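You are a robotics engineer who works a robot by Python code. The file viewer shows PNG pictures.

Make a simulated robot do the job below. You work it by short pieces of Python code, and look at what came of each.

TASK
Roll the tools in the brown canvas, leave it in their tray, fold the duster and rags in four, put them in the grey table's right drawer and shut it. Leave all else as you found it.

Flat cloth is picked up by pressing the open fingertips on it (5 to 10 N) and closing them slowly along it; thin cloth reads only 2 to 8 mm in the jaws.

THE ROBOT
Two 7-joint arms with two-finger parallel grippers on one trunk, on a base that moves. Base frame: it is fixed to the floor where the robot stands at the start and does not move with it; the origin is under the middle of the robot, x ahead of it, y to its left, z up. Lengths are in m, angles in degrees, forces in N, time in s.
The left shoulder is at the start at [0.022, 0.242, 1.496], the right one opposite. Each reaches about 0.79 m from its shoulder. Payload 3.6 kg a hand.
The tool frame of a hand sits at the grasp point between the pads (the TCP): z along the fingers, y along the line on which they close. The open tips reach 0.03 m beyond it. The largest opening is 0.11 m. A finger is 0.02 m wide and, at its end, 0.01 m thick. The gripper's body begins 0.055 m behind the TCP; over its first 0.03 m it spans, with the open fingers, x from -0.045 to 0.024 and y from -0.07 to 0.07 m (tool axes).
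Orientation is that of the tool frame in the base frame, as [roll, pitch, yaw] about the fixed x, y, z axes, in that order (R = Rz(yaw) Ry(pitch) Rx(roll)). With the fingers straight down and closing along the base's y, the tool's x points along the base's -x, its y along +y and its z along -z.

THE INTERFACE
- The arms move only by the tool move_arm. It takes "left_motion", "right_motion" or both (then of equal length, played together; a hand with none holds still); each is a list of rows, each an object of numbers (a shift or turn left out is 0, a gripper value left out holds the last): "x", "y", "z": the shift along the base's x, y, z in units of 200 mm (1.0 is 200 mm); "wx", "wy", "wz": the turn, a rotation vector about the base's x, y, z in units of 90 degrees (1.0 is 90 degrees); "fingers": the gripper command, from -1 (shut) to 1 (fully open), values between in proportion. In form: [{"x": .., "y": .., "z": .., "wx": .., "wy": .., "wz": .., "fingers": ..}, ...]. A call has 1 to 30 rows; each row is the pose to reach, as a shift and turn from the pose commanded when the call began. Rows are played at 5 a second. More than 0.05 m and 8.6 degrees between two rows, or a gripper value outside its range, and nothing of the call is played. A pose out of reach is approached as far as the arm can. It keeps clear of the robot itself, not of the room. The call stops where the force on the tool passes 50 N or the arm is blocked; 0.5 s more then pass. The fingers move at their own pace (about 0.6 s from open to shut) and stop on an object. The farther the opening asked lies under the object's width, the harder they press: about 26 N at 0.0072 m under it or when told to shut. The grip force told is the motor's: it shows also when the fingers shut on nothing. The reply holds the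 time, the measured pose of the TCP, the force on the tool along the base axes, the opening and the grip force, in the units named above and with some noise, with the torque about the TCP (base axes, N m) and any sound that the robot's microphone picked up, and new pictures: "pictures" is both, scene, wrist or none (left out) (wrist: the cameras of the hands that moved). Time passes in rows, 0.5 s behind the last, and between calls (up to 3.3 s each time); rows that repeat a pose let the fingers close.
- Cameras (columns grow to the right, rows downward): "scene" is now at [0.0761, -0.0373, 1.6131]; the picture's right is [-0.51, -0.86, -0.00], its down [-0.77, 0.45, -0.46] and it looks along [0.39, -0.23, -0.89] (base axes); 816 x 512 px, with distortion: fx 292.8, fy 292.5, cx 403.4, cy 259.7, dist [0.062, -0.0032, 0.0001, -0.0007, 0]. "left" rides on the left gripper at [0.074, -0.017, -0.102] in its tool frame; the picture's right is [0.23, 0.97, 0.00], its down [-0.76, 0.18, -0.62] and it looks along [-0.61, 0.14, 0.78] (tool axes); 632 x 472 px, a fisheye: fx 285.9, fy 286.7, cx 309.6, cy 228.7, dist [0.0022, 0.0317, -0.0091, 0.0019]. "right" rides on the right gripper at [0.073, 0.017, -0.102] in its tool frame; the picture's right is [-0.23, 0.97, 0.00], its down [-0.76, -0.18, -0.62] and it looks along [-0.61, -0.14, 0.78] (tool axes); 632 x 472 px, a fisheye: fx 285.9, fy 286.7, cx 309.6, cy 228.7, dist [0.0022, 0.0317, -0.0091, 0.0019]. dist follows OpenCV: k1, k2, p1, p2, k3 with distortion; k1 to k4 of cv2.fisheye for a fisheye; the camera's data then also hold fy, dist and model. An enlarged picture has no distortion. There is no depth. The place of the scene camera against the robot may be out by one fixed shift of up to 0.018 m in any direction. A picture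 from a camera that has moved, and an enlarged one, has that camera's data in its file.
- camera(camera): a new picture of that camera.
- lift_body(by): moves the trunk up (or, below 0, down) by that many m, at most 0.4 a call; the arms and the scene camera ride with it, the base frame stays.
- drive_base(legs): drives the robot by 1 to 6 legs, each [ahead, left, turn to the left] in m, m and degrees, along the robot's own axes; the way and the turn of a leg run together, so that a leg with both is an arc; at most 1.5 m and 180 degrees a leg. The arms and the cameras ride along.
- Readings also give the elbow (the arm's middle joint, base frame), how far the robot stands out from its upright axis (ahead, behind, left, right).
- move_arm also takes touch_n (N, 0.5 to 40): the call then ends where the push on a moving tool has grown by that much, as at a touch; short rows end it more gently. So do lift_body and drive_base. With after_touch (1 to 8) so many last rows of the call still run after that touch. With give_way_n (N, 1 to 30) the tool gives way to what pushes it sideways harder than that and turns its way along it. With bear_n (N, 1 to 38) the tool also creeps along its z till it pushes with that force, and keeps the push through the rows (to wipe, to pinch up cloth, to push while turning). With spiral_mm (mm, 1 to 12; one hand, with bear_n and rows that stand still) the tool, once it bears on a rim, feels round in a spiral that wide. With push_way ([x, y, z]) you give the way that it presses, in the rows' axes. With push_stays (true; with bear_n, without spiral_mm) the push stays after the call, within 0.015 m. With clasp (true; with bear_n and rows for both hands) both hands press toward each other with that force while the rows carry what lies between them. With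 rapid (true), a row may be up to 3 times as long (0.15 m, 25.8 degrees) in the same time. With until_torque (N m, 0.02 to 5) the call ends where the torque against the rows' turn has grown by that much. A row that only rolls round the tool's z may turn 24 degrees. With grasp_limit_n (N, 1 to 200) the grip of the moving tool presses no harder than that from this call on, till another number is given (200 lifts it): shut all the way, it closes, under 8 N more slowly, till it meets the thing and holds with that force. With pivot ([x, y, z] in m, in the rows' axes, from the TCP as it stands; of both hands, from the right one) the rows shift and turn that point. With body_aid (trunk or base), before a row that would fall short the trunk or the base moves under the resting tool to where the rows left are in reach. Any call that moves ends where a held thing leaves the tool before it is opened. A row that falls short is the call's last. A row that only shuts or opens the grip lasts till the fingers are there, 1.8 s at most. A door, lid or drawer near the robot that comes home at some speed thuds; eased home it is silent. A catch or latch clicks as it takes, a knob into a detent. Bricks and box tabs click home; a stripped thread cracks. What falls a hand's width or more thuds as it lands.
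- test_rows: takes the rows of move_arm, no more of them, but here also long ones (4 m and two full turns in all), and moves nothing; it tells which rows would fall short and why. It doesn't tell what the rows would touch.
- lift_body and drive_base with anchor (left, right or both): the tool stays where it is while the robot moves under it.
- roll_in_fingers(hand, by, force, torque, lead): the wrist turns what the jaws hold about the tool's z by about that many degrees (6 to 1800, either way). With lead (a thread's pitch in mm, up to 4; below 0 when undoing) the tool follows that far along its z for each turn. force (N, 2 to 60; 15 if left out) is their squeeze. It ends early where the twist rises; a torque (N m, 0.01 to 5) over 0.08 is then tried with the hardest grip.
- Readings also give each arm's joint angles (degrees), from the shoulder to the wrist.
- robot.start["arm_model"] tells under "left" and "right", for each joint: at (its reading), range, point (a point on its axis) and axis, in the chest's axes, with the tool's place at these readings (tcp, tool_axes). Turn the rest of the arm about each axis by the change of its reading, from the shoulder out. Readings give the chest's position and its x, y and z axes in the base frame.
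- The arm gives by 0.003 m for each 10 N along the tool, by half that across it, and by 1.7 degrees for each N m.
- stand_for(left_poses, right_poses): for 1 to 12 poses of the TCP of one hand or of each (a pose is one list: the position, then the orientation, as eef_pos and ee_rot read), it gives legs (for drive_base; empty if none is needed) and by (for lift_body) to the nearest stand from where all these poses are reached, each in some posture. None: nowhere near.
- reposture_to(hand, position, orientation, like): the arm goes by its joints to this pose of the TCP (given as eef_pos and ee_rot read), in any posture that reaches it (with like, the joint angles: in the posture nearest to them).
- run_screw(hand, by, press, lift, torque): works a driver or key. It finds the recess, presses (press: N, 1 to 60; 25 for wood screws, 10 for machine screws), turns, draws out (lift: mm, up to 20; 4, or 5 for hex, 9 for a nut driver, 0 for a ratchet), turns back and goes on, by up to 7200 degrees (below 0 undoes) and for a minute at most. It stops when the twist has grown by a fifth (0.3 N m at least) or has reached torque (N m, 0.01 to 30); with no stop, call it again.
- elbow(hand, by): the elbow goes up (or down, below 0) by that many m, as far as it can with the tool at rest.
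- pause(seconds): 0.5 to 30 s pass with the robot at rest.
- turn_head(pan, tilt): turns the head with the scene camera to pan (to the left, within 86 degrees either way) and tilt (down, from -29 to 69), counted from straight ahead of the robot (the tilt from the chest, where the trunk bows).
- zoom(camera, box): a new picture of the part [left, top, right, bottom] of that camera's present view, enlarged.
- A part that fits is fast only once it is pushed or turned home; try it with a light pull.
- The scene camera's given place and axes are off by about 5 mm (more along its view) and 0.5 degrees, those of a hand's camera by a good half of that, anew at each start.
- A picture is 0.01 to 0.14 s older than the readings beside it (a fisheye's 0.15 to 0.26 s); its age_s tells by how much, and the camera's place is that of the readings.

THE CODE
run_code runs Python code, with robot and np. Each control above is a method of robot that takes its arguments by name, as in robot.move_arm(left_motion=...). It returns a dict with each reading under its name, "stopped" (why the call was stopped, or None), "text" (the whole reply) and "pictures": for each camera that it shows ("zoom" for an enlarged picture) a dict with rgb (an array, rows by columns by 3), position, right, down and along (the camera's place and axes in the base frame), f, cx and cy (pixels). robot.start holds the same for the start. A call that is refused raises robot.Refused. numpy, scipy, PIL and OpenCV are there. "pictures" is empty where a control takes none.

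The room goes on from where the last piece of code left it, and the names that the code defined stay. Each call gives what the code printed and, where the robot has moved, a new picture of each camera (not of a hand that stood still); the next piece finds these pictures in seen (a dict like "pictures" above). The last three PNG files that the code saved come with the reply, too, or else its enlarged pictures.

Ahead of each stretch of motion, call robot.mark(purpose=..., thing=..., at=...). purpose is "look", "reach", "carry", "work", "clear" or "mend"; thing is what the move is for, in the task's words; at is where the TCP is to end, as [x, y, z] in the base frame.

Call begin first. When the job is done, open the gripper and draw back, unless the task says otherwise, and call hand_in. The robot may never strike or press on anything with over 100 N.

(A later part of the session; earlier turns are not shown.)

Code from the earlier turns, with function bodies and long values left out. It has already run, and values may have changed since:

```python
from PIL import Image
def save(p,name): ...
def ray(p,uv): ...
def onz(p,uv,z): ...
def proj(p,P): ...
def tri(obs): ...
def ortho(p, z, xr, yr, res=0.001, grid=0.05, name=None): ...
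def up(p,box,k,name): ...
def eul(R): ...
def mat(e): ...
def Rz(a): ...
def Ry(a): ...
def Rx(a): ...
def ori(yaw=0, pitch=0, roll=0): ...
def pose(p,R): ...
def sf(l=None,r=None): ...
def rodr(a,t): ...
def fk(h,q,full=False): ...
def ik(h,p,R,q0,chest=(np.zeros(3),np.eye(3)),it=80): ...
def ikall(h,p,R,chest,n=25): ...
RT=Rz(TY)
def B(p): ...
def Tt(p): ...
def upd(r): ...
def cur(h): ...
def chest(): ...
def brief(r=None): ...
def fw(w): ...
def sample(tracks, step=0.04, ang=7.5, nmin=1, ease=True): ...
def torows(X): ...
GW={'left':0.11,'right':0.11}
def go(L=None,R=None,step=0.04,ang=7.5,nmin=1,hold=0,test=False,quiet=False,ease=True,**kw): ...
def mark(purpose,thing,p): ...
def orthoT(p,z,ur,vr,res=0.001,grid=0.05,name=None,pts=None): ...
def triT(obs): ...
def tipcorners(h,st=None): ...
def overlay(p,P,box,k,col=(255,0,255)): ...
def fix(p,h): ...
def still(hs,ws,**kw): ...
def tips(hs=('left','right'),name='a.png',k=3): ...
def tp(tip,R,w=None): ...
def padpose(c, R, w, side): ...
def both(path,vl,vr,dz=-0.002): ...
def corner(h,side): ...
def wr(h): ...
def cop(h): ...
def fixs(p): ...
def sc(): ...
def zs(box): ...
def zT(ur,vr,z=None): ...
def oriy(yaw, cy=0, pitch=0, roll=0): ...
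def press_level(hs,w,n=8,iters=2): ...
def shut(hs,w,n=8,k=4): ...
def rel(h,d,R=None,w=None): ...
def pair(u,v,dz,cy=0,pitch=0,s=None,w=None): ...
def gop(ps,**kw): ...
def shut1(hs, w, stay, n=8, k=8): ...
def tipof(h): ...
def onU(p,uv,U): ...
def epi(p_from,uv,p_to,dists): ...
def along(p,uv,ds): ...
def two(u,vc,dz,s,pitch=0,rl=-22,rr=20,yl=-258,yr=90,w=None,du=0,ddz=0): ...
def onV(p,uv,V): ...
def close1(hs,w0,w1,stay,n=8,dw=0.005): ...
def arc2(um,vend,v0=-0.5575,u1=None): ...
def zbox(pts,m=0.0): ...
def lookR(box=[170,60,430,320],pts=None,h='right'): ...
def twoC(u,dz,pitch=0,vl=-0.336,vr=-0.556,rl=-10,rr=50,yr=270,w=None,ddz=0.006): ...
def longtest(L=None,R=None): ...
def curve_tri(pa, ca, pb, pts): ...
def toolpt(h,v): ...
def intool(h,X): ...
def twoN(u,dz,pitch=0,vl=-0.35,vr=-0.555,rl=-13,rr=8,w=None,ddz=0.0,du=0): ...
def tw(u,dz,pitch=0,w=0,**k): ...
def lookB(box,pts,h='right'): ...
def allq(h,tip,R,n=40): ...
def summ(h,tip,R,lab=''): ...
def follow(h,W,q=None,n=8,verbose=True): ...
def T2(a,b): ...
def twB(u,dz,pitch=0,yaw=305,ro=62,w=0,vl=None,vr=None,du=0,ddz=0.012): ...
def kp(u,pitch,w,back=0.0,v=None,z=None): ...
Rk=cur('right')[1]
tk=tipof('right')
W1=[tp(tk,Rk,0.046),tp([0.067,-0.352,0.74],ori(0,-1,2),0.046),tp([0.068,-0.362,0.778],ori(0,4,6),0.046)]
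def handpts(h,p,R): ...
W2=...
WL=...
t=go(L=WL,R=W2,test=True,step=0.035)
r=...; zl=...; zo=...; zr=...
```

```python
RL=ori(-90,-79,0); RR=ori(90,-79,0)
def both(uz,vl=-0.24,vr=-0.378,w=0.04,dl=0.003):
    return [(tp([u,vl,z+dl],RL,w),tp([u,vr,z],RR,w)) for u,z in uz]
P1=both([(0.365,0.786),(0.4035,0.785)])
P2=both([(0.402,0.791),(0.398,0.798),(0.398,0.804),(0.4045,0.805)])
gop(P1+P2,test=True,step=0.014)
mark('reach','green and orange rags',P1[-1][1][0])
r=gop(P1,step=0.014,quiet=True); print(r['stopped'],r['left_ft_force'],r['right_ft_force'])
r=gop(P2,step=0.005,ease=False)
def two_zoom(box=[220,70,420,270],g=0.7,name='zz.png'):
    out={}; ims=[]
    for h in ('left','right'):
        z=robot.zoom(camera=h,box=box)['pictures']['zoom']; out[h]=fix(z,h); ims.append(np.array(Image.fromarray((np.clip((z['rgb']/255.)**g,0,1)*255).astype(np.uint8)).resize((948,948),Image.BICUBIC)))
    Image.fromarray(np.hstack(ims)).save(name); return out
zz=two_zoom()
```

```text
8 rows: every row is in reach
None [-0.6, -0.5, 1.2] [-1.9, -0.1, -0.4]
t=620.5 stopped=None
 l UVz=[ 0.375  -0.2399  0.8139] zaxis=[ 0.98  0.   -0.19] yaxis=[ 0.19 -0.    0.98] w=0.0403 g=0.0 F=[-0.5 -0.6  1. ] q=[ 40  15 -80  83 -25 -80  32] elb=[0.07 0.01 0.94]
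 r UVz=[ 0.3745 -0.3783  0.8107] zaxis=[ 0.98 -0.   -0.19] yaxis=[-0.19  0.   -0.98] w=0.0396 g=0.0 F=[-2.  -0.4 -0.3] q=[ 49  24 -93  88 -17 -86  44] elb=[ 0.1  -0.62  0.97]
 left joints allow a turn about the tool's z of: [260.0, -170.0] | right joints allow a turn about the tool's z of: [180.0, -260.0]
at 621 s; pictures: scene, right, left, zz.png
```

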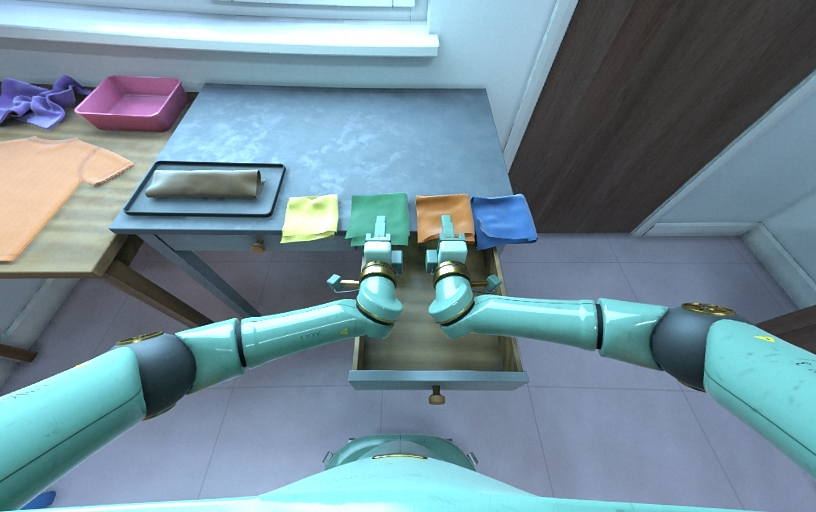

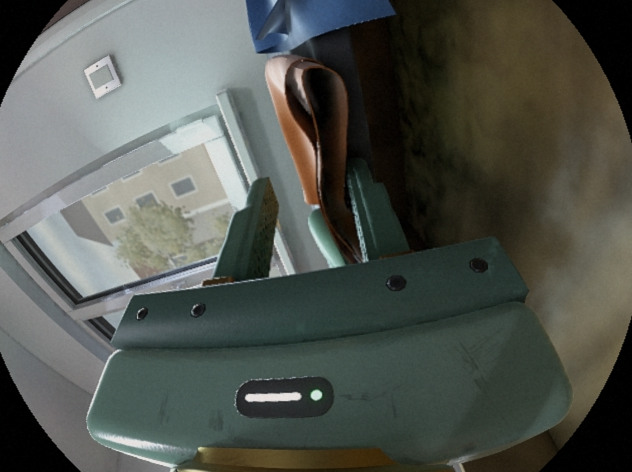

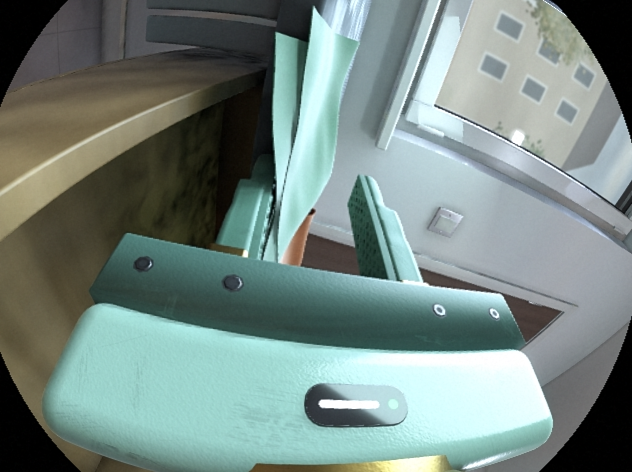

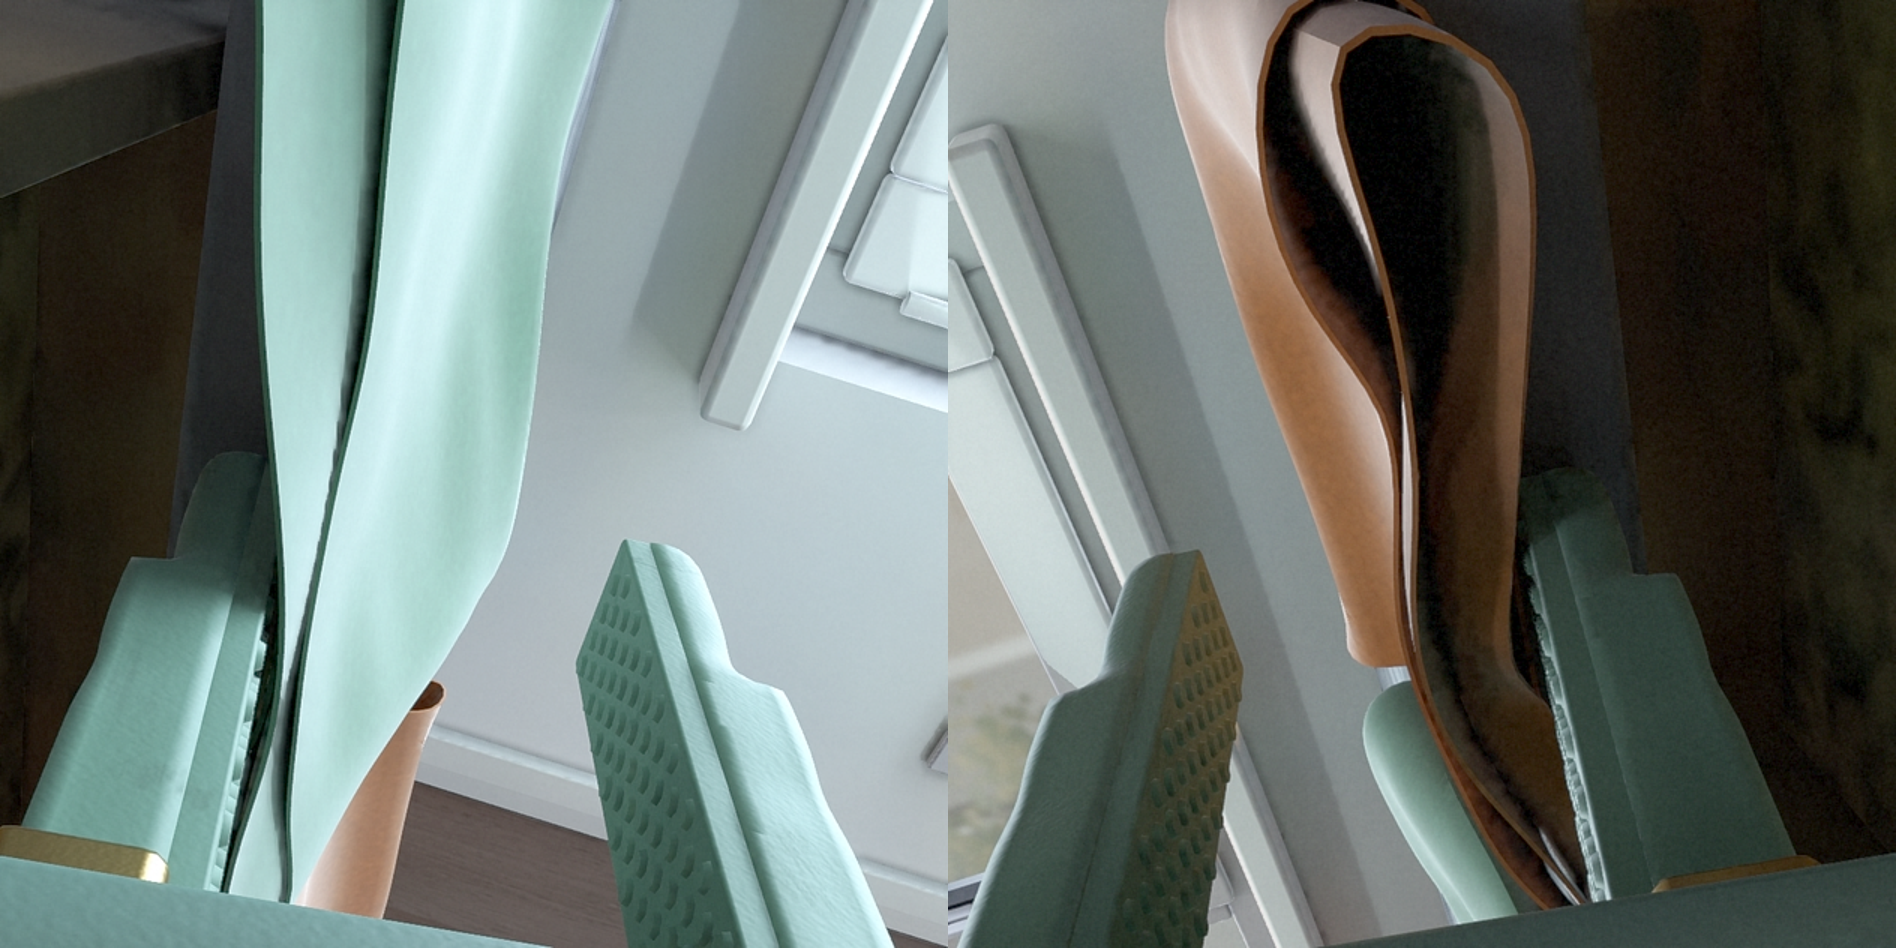

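```python
def shutrows(h,v,dl=0.0,R=None,seq=((0.4035,0.801,0.028),(0.4025,0.796,0.014),(0.4018,0.7935,0.004),(0.4018,0.7935,0.0),(0.4018,0.7935,0.0))):
    p0,R0=cur(h); rows=[]
    for u,z,w in seq:
        p=tp([u,v,z+dl],R0)[0]; d=B(p-p0)/0.2; rows.append(dict(x=float(d[0]),y=float(d[1]),z=float(d[2]),fingers=fw(w)))
    GW[h]=0.0; return rows
mark('reach','green and orange rags',cur('right')[0]+[0,0,-0.011])
r=upd(robot.move_arm(left_motion=shutrows('left',-0.24,0.002),right_motion=shutrows('right',-0.378))); brief(r)
zz=two_zoom(box=[240,90,400,250],g=0.6)
```

```text
t=621.9 stopped=None
 l UVz=[ 0.3728 -0.2405  0.8008] zaxis=[ 0.98  0.   -0.19] yaxis=[0.19 0.01 0.98] w=0.0033 g=26.1 F=[-0.6 -0.3  1.7] q=[ 40  14 -82  80 -26 -80  35] elb=[0.07 0.01 0.94]
 r UVz=[ 0.3727 -0.3773  0.7993] zaxis=[ 0.98 -0.   -0.19] yaxis=[-0.19  0.   -0.98] w=0.0033 g=25.9 F=[-1.9 -0.4 -0.5] q=[ 48  23 -93  86 -18 -85  45] elb=[ 0.1  -0.62  0.97]
 left joints allow a turn about the tool's z of: [260.0, -170.0] | right joints allow a turn about the tool's z of: [170.0, -260.0]
at 622 s; pictures: scene, right, left, zz.png
```

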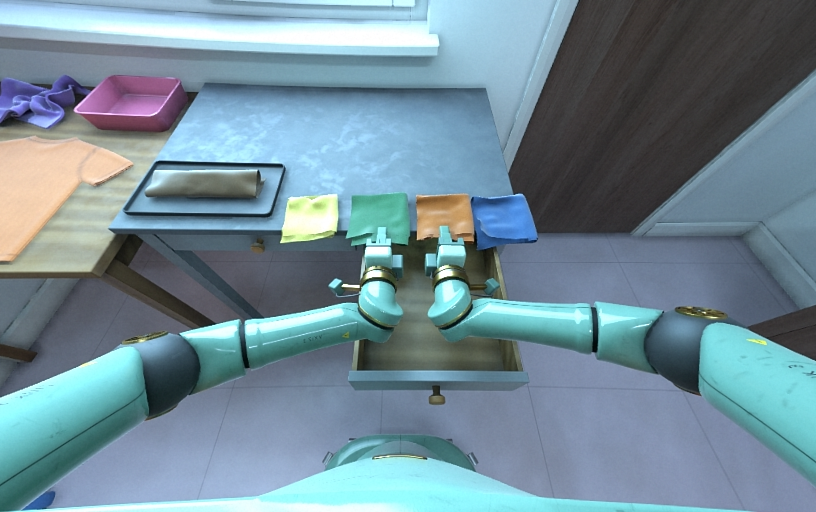

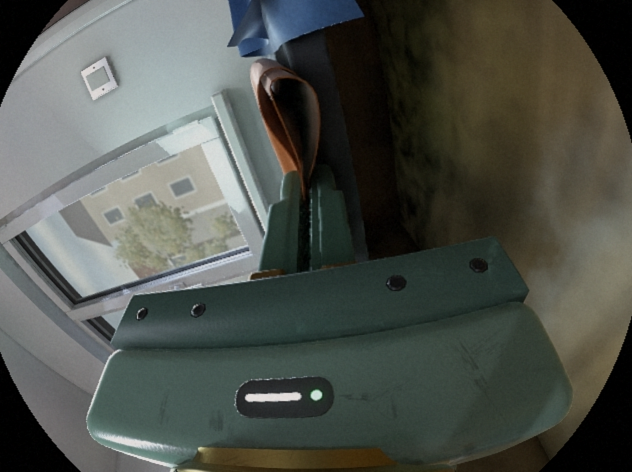

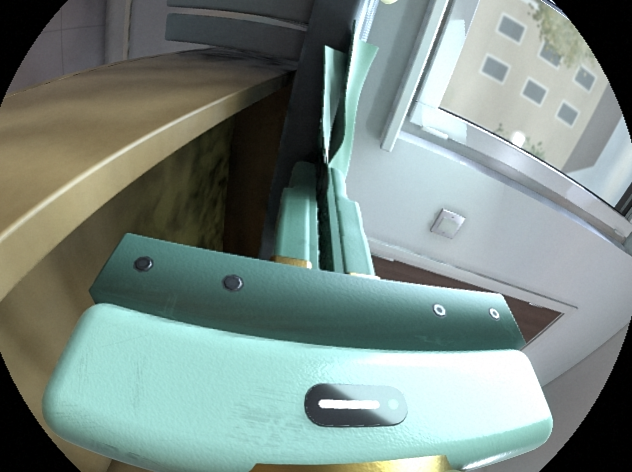

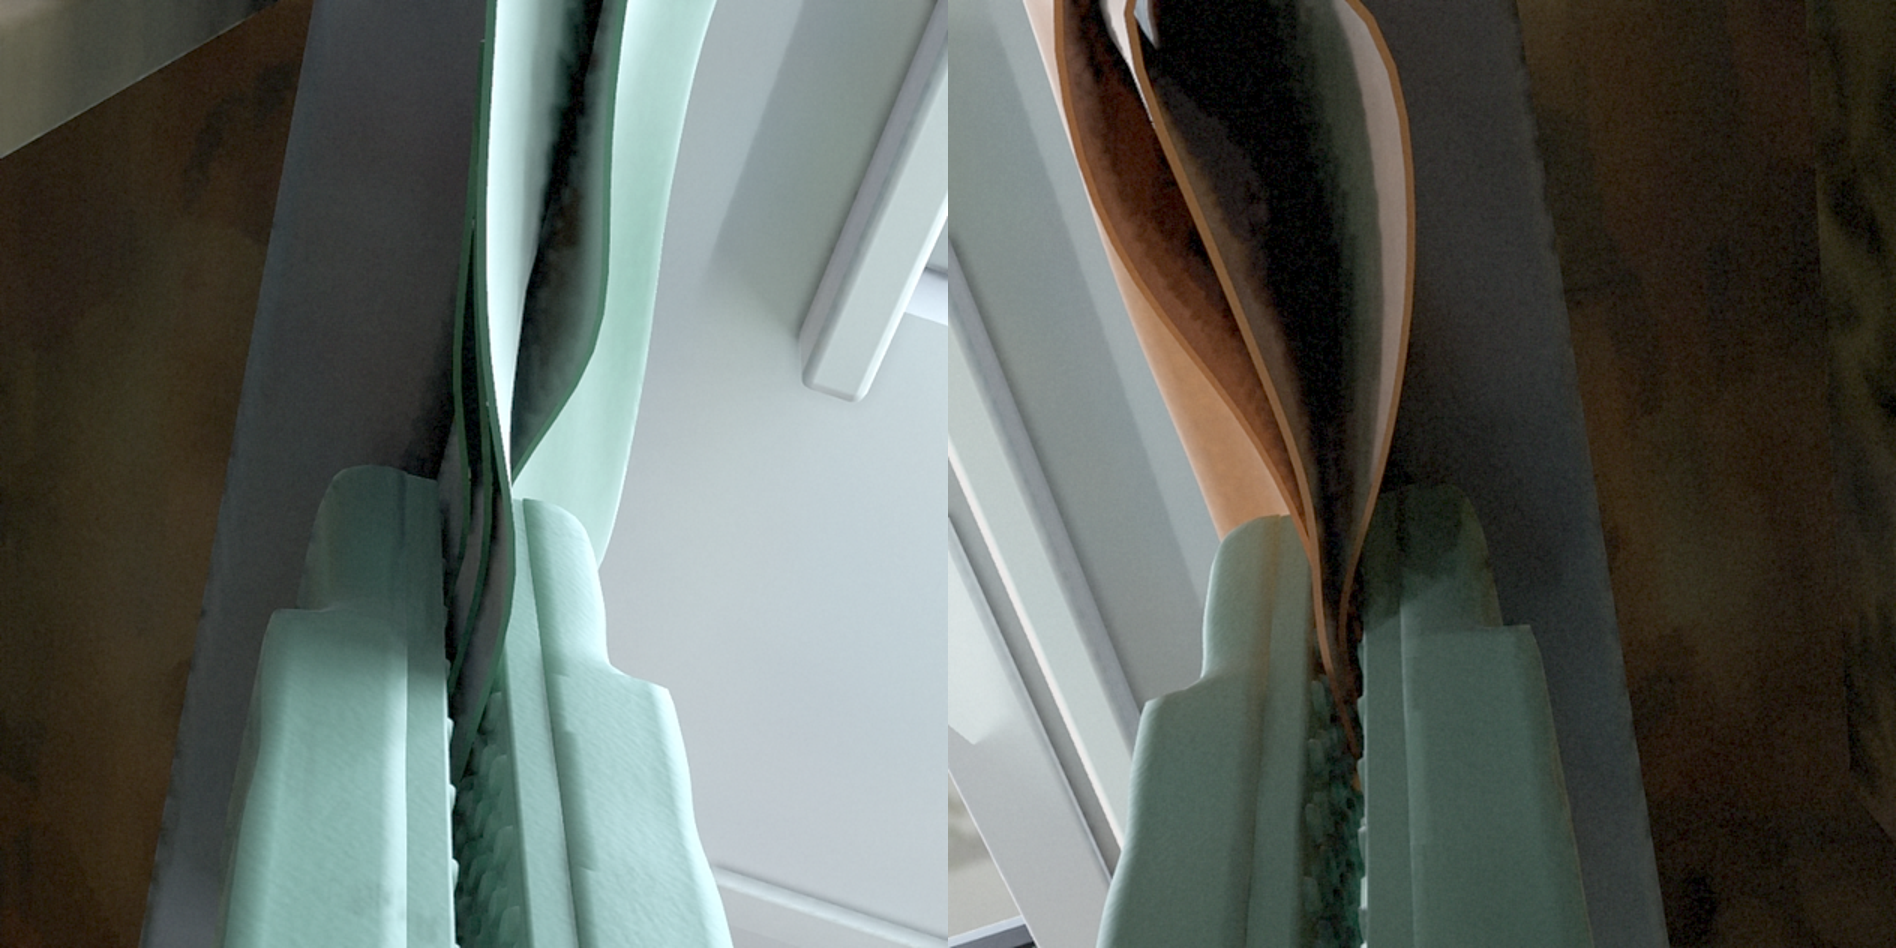

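```python
def two(u,z,pitch,vl,vr,w=0.0,dl=0.002,ul=0.0):
    return (tp([u+ul,vl,z+dl],ori(-90,pitch,0),w),tp([u,vr,z],ori(90,pitch,0),w))
P=[two(0.385,0.808,-76,-0.24,-0.378),two(0.358,0.845,-68,-0.24,-0.378),two(0.325,0.88,-60,-0.245,-0.383),two(0.30,0.885,-56,-0.27,-0.407),two(0.295,0.865,-56,-0.288,-0.424)]
t=gop(P,test=True,step=0.014)
mark('carry','green and orange rags',P[-1][1][0])
if 'every row' in t['text']: r=gop(P,step=0.014)
zo=zbox([[u,v,z] for u in (0.2,0.45) for v in (-0.15,-0.55) for z in (0.68,0.88)]); Image.fromarray((np.clip((zo['rgb']/255.)**0.8,0,1)*255).astype(np.uint8)).resize((1632,1024),Image.BICUBIC).save('z.png')
zz=two_zoom(box=[130,0,500,370],g=0.7)
```

```text
15 rows: every row is in reach
t=625.4 stopped=None
 l UVz=[ 0.2695 -0.287   0.884 ] zaxis=[ 0.83 -0.01 -0.56] yaxis=[ 0.56 -0.    0.83] w=0.0033 g=25.8 F=[-0.3 -0.3  0.8] q=[  30   10  -68  113    8 -110   11] elb=[ 0.03 -0.02  0.91]
 r UVz=[ 0.2694 -0.4243  0.8817] zaxis=[ 0.83  0.   -0.55] yaxis=[-0.55  0.   -0.83] w=0.0033 g=26.0 F=[-1.4 -0.4 -0.2] q=[  44   41  -80  129   18 -104   26] elb=[ 0.06 -0.71  0.99]
 left joints allow a turn about the tool's z of: [270.0, -90.0] | right joints allow a turn about the tool's z of: [210.0, -260.0]
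at 626 s; pictures: scene, right, left, z.png, zz.png
```

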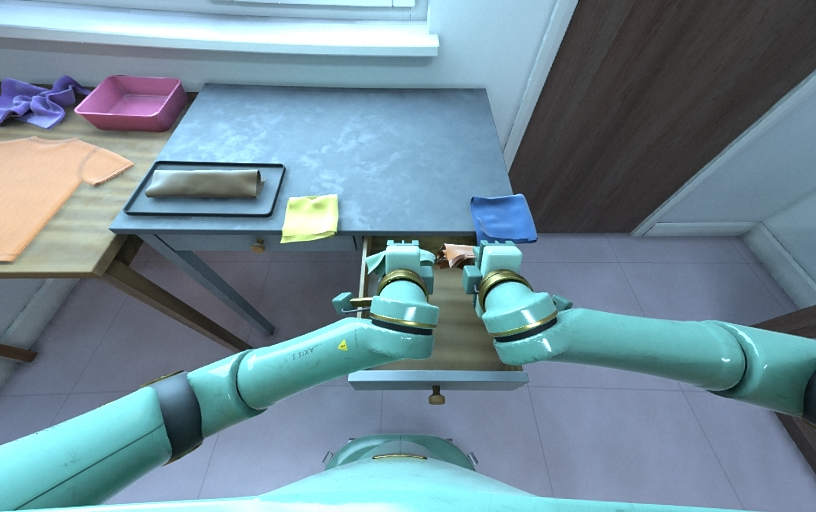

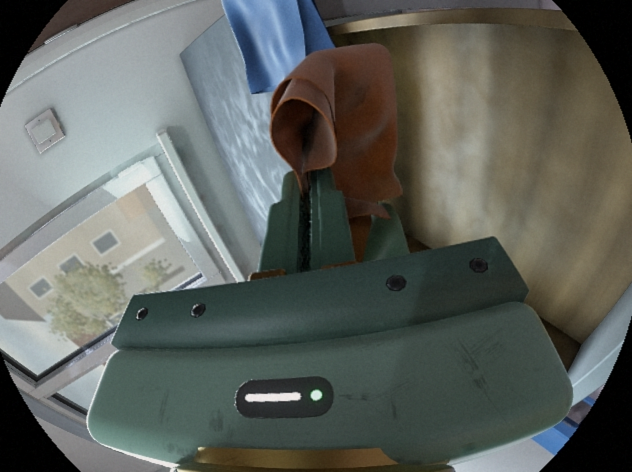

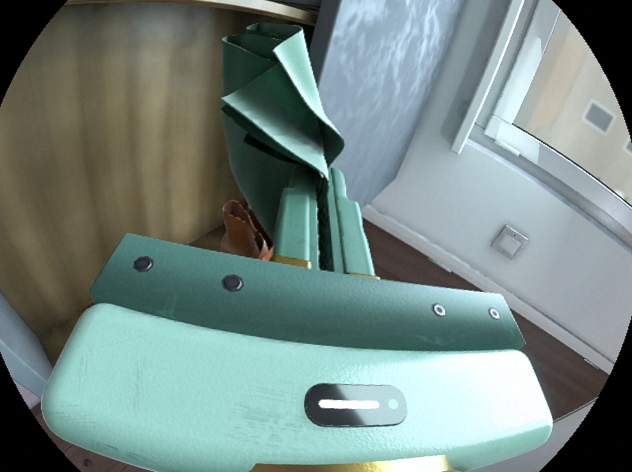

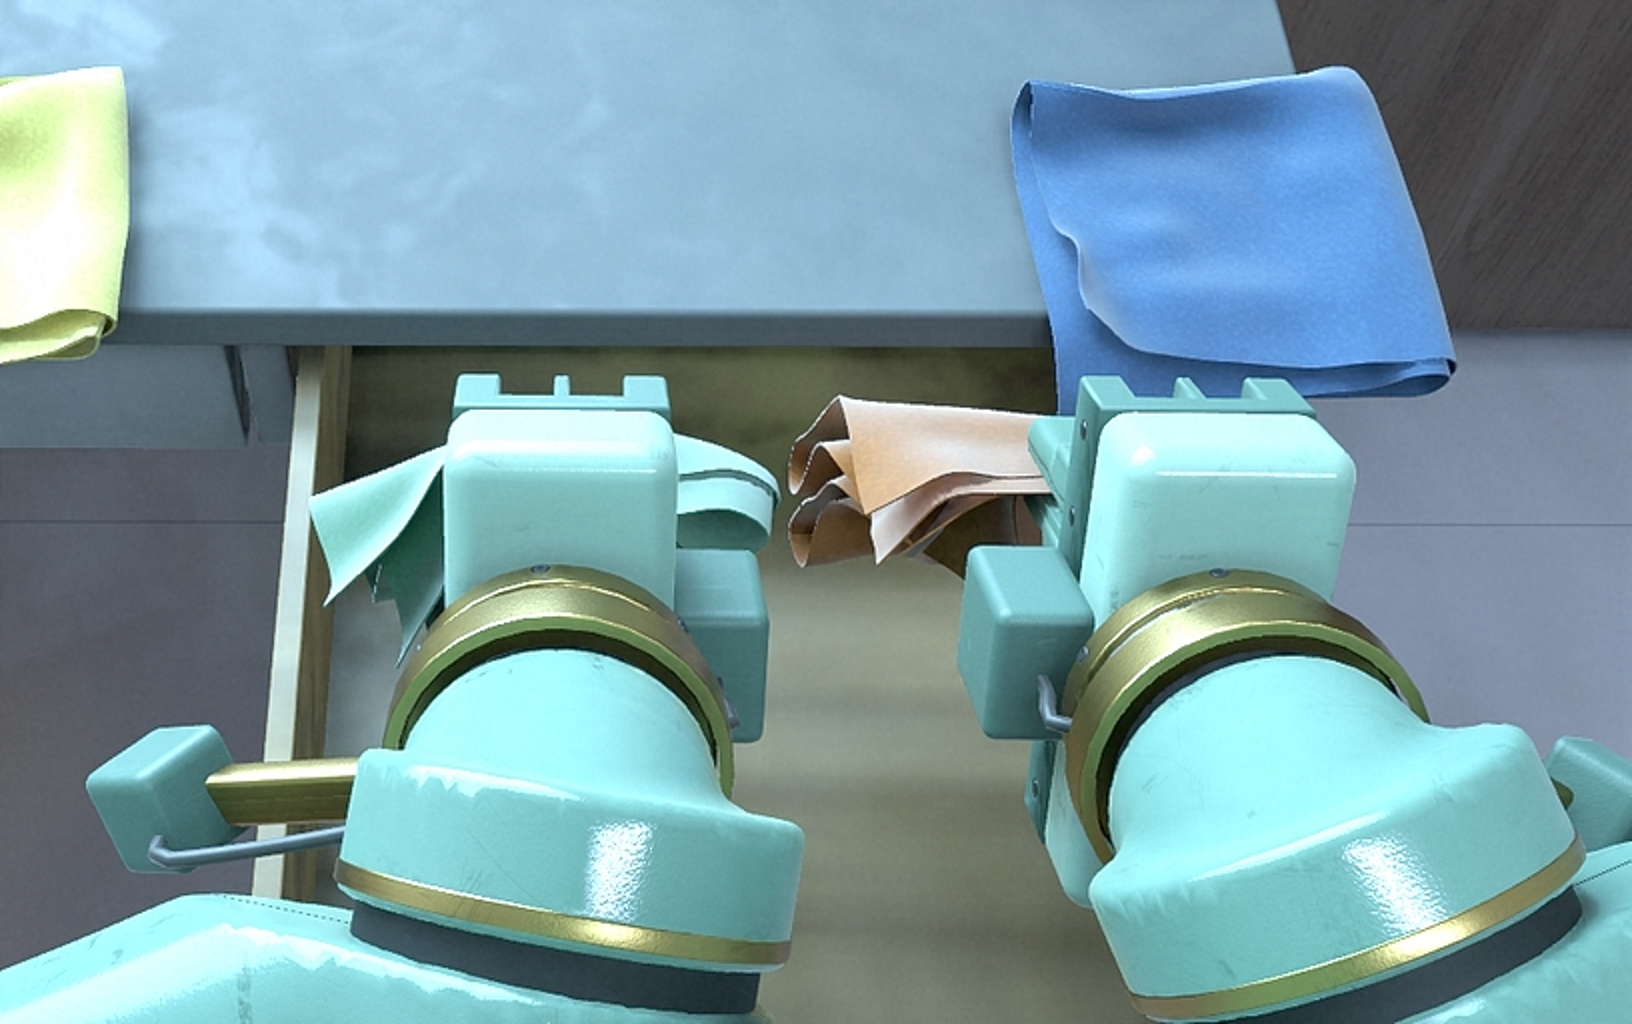

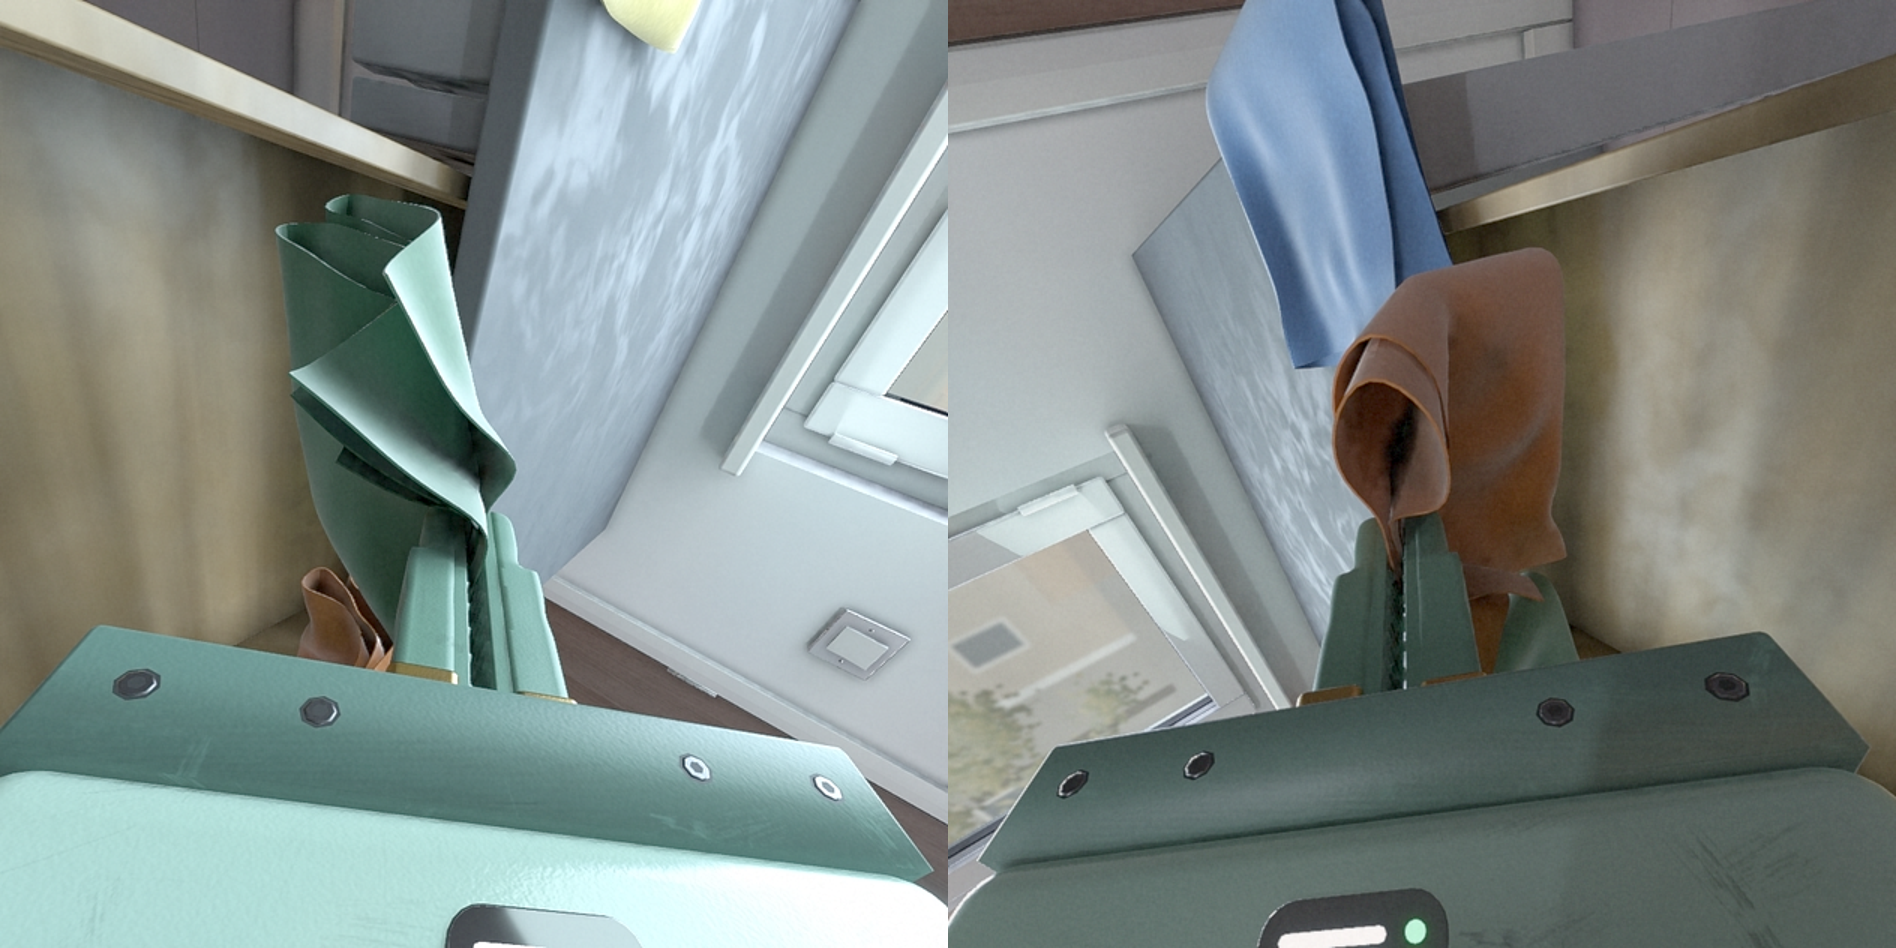

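```python
zo=zbox([[u,v,z] for u in (0.24,0.38) for v in (-0.19,-0.42) for z in (0.75,0.87)]); Image.fromarray((np.clip((zo['rgb']/255.)**0.8,0,1)*255).astype(np.uint8)).resize((1632,1024),Image.BICUBIC).save('z.png')
z=robot.zoom(camera='left',box=[170,0,410,240])['pictures']['zoom']; zl=fix(z,'left'); Image.fromarray((np.clip((z['rgb']/255.)**0.6,0,1)*255).astype(np.uint8)).resize((1264,1264),Image.BICUBIC).save('zl.png')
z=robot.zoom(camera='right',box=[220,20,460,260])['pictures']['zoom']; zr=fix(z,'right'); Image.fromarray((np.clip((z['rgb']/255.)**0.55,0,1)*255).astype(np.uint8)).resize((1264,1264),Image.BICUBIC).save('zr.png')
```

```text
at 626 s; pictures: z.png, zl.png, zr.png
```

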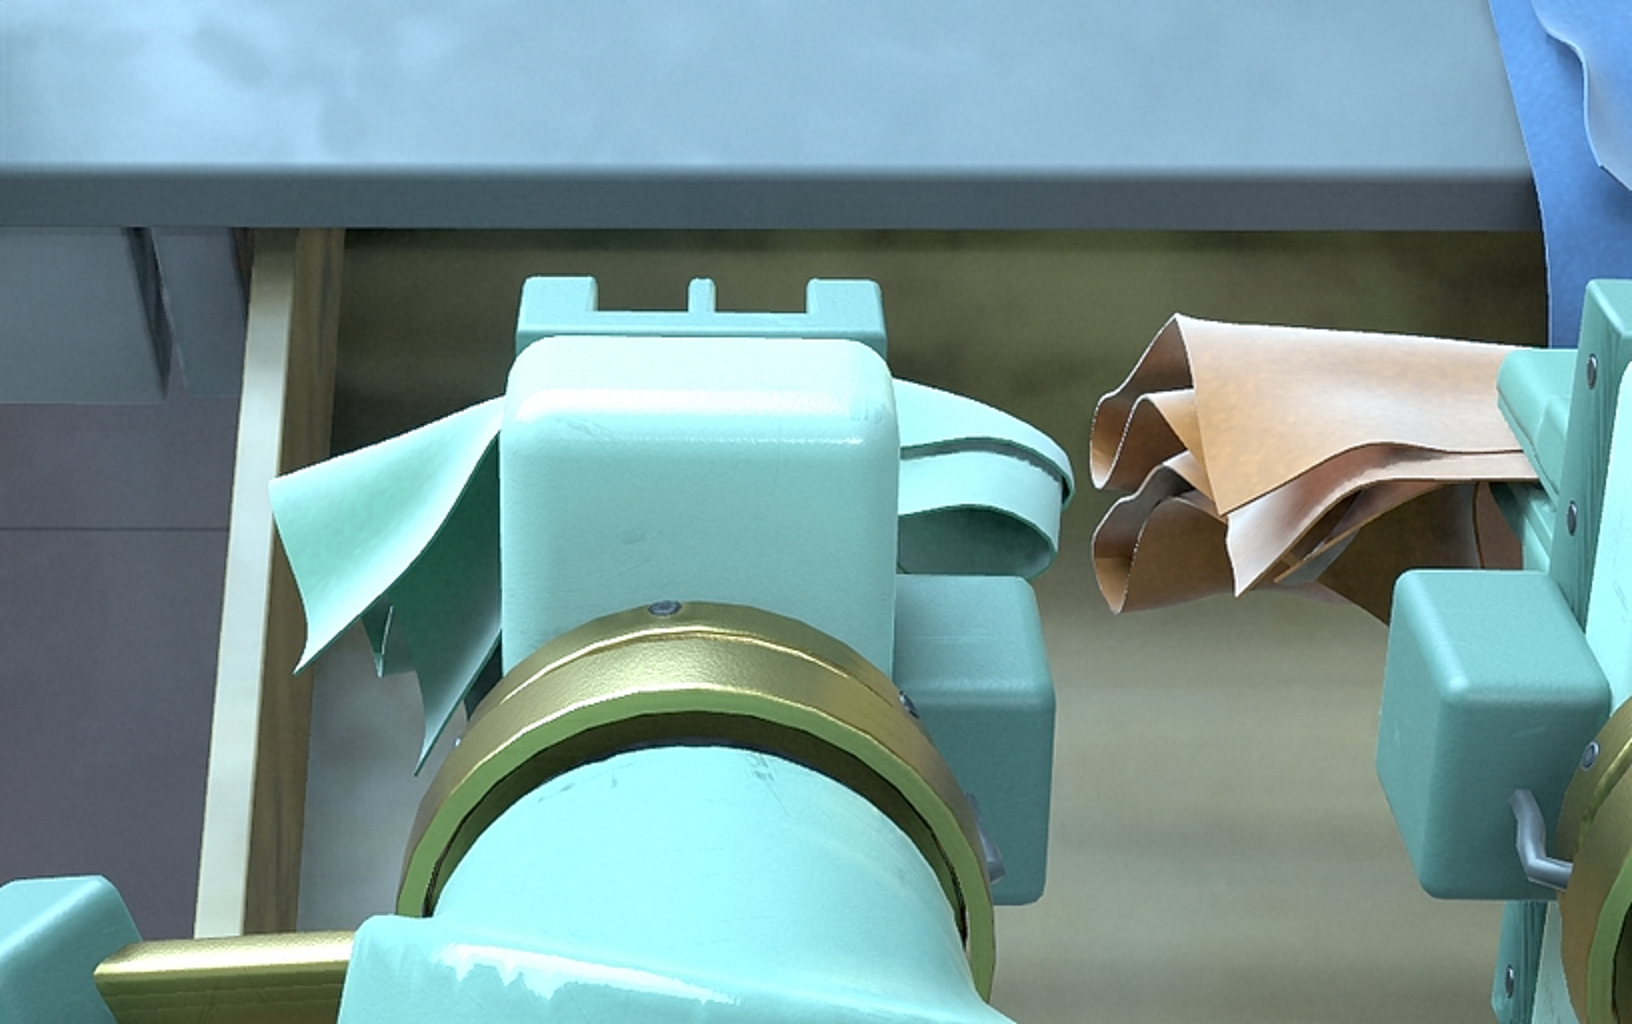

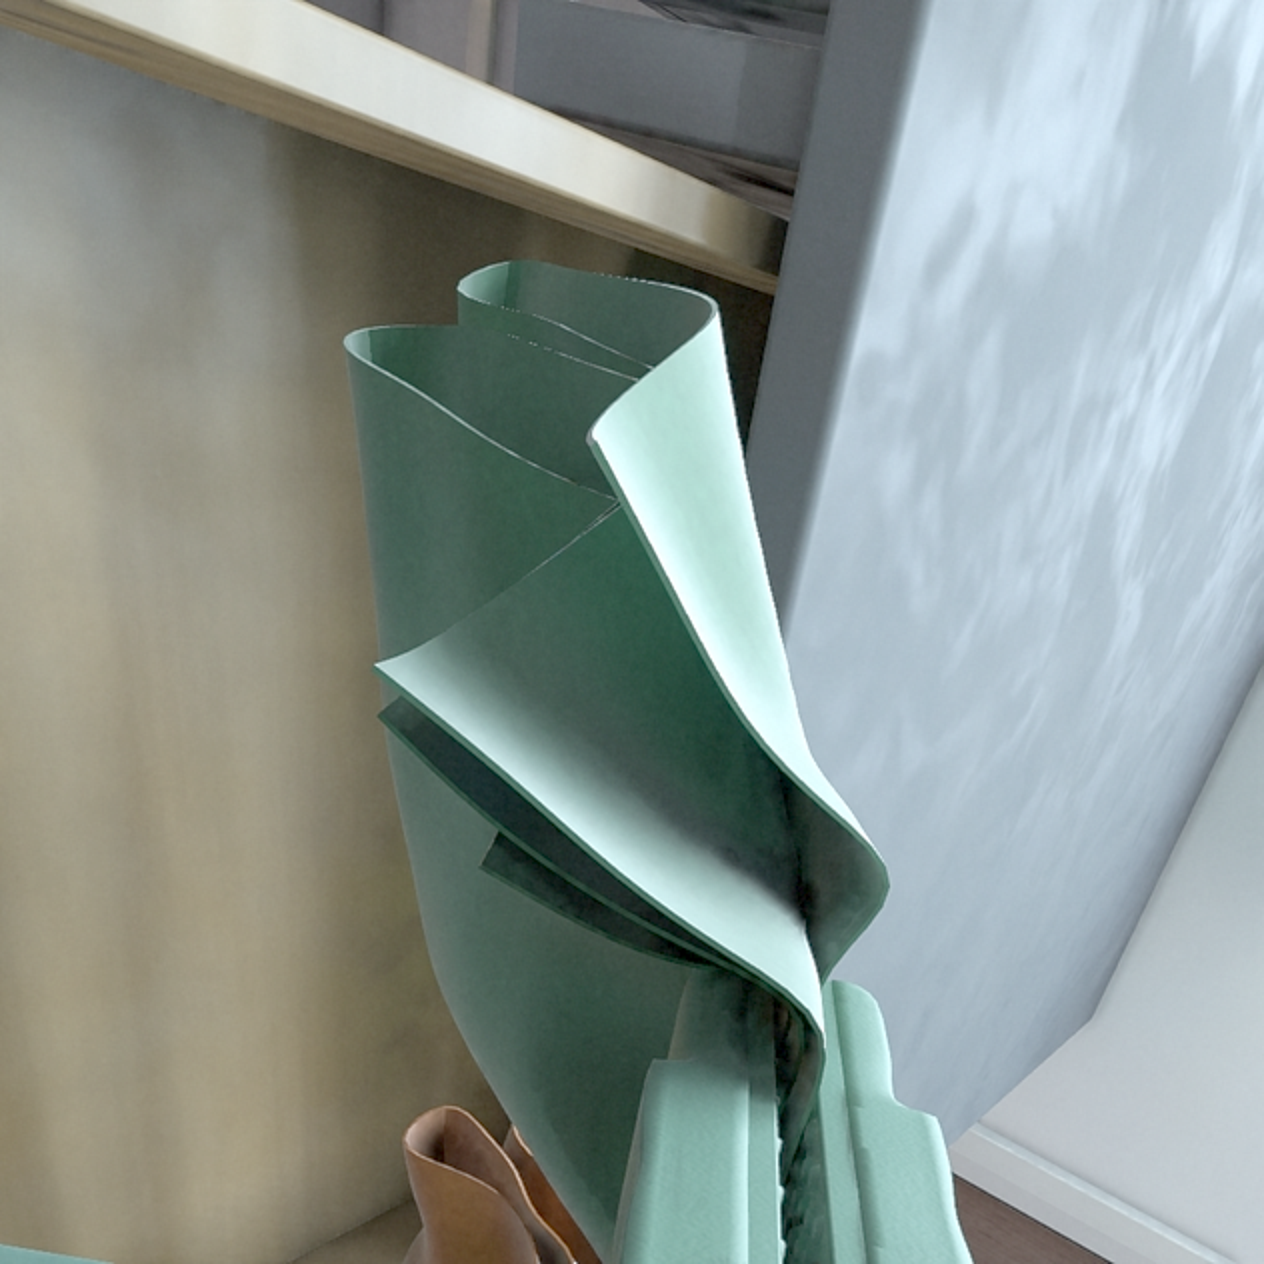

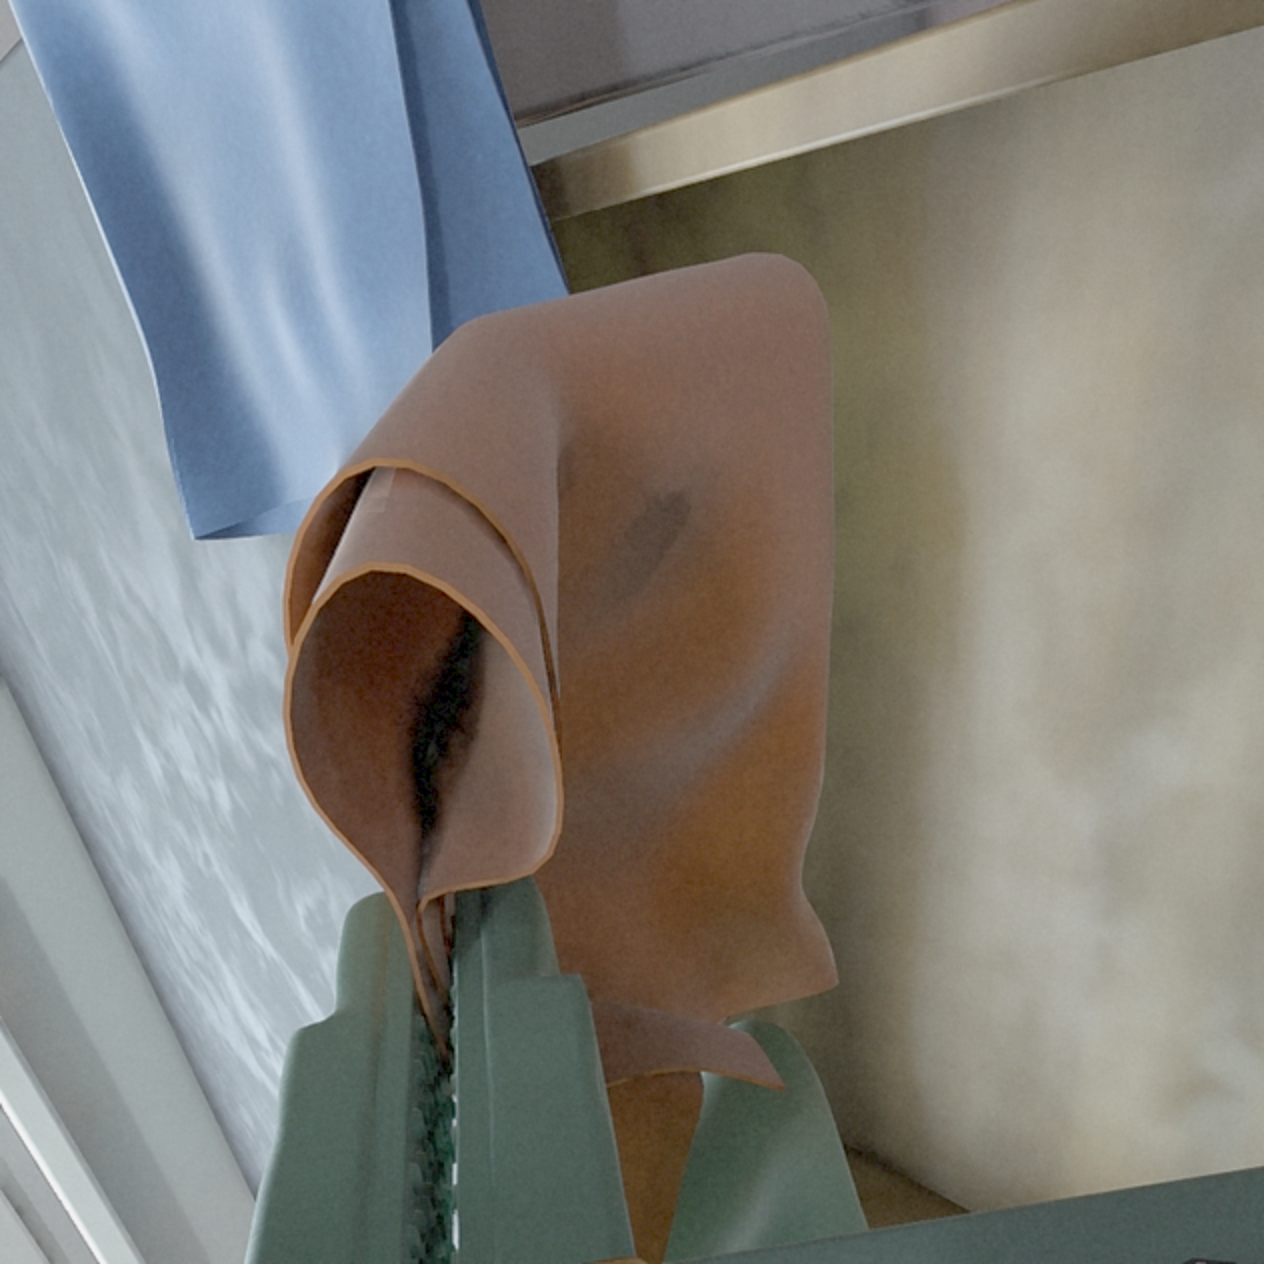

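```python
def TL(a,b): return triT([(zo,np.array(a)/2),(zl,np.array(b)/2)])
print('g top corner',TL((295,673),(588,437)))
print('g top ridge',TL((270,481),(715,310)))
print('g inner corner',TL((416,774),(375,666)))
print('g low fold',TL((380,676),(345,342)))
print('o low fold',TL((1116,611),(410,1135)))
print('o low fold R',T2((1116,611),(836,985)))
print('o corner',T2((1390,626),(783,1087)))
print('o right low',np.round(onV(zr,np.array([(800,270),(830,600)])/2,[-0.485,-0.44]),3))
print(tipof('left'),tipof('right'))
```

```text
g top corner (array([ 0.2524, -0.223 ,  0.8595]), [0.0001, 0.0001])
g top ridge (array([ 0.3057, -0.2126,  0.8313]), [0.0004, 0.0004])
g inner corner (array([ 0.2398, -0.2418,  0.8504]), [0.0004, 0.0004])
g low fold (array([ 0.2961, -0.2272,  0.7803]), [0.0005, 0.0005])
o low fold (array([ 0.3108, -0.363 ,  0.7811]), [0.0014, 0.0014])
o low fold R (array([ 0.312 , -0.3641,  0.7765]), [0.0, 0.0])
o corner (array([ 0.2695, -0.3992,  0.8381]), [0.0037, 0.0037])
o right low [[ 0.284 -0.485  0.809]
 [ 0.306 -0.44   0.782]]
[ 0.2943 -0.2872  0.8672] [ 0.2944 -0.4243  0.8651]
at 626 s; pictures: none, as the robot has not moved
```

```python
vl,vr=-0.285,-0.424
P=[two(0.312,0.83,-57,vl,vr,ul=0.015),two(0.322,0.792,-58,vl,vr,ul=0.025),two(0.345,0.779,-58,vl,vr,ul=0.022)]
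Q=[two(0.343,0.772,-57,vl,vr,ul=0.022),two(0.318,0.763,-54,vl,vr,ul=0.02),two(0.29,0.747,-48,vl,vr,ul=0.018),two(0.27,0.728,-41,vl,vr,ul=0.017),two(0.259,0.710,-36,vl,vr,ul=0.016)]
t=gop(P+Q,test=True,step=0.011)
mark('carry','green and orange rags',Q[-1][1][0])
if 'every row' in t['text']:
    r=gop(P,step=0.012,quiet=True); print(r['stopped'])
    if not r['stopped']: r=gop(Q,step=0.010)
zo=zbox([[u,v,z] for u in (0.18,0.45) for v in (-0.17,-0.53) for z in (0.68,0.78)]); Image.fromarray((np.clip((zo['rgb']/255.)**0.8,0,1)*255).astype(np.uint8)).resize((1632,1024),Image.BICUBIC).save('z.png')
zz=two_zoom(box=[130,0,500,370],g=0.7)
```

```text
22 rows: every row is in reach
None
t=631.6 stopped=None
 l UVz=[ 0.2573 -0.2853  0.736 ] zaxis=[ 0.58  0.   -0.81] yaxis=[0.81 0.   0.58] w=0.0033 g=26.0 F=[0.1 0.1 0.6] q=[ 31   9 -71  92  19 -95  11] elb=[ 0.03 -0.02  0.91]
 r UVz=[ 0.2409 -0.424   0.735 ] zaxis=[ 0.58 -0.   -0.81] yaxis=[-0.81  0.   -0.58] w=0.0033 g=26.0 F=[-0.9 -0.6 -0.1] q=[ 42  37 -88 110  25 -87  24] elb=[ 0.06 -0.69  0.98]
 left joints allow a turn about the tool's z of: [240.0, -90.0] | right joints allow a turn about the tool's z of: [220.0, -240.0]
at 632 s; pictures: scene, right, left, z.png, zz.png
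```

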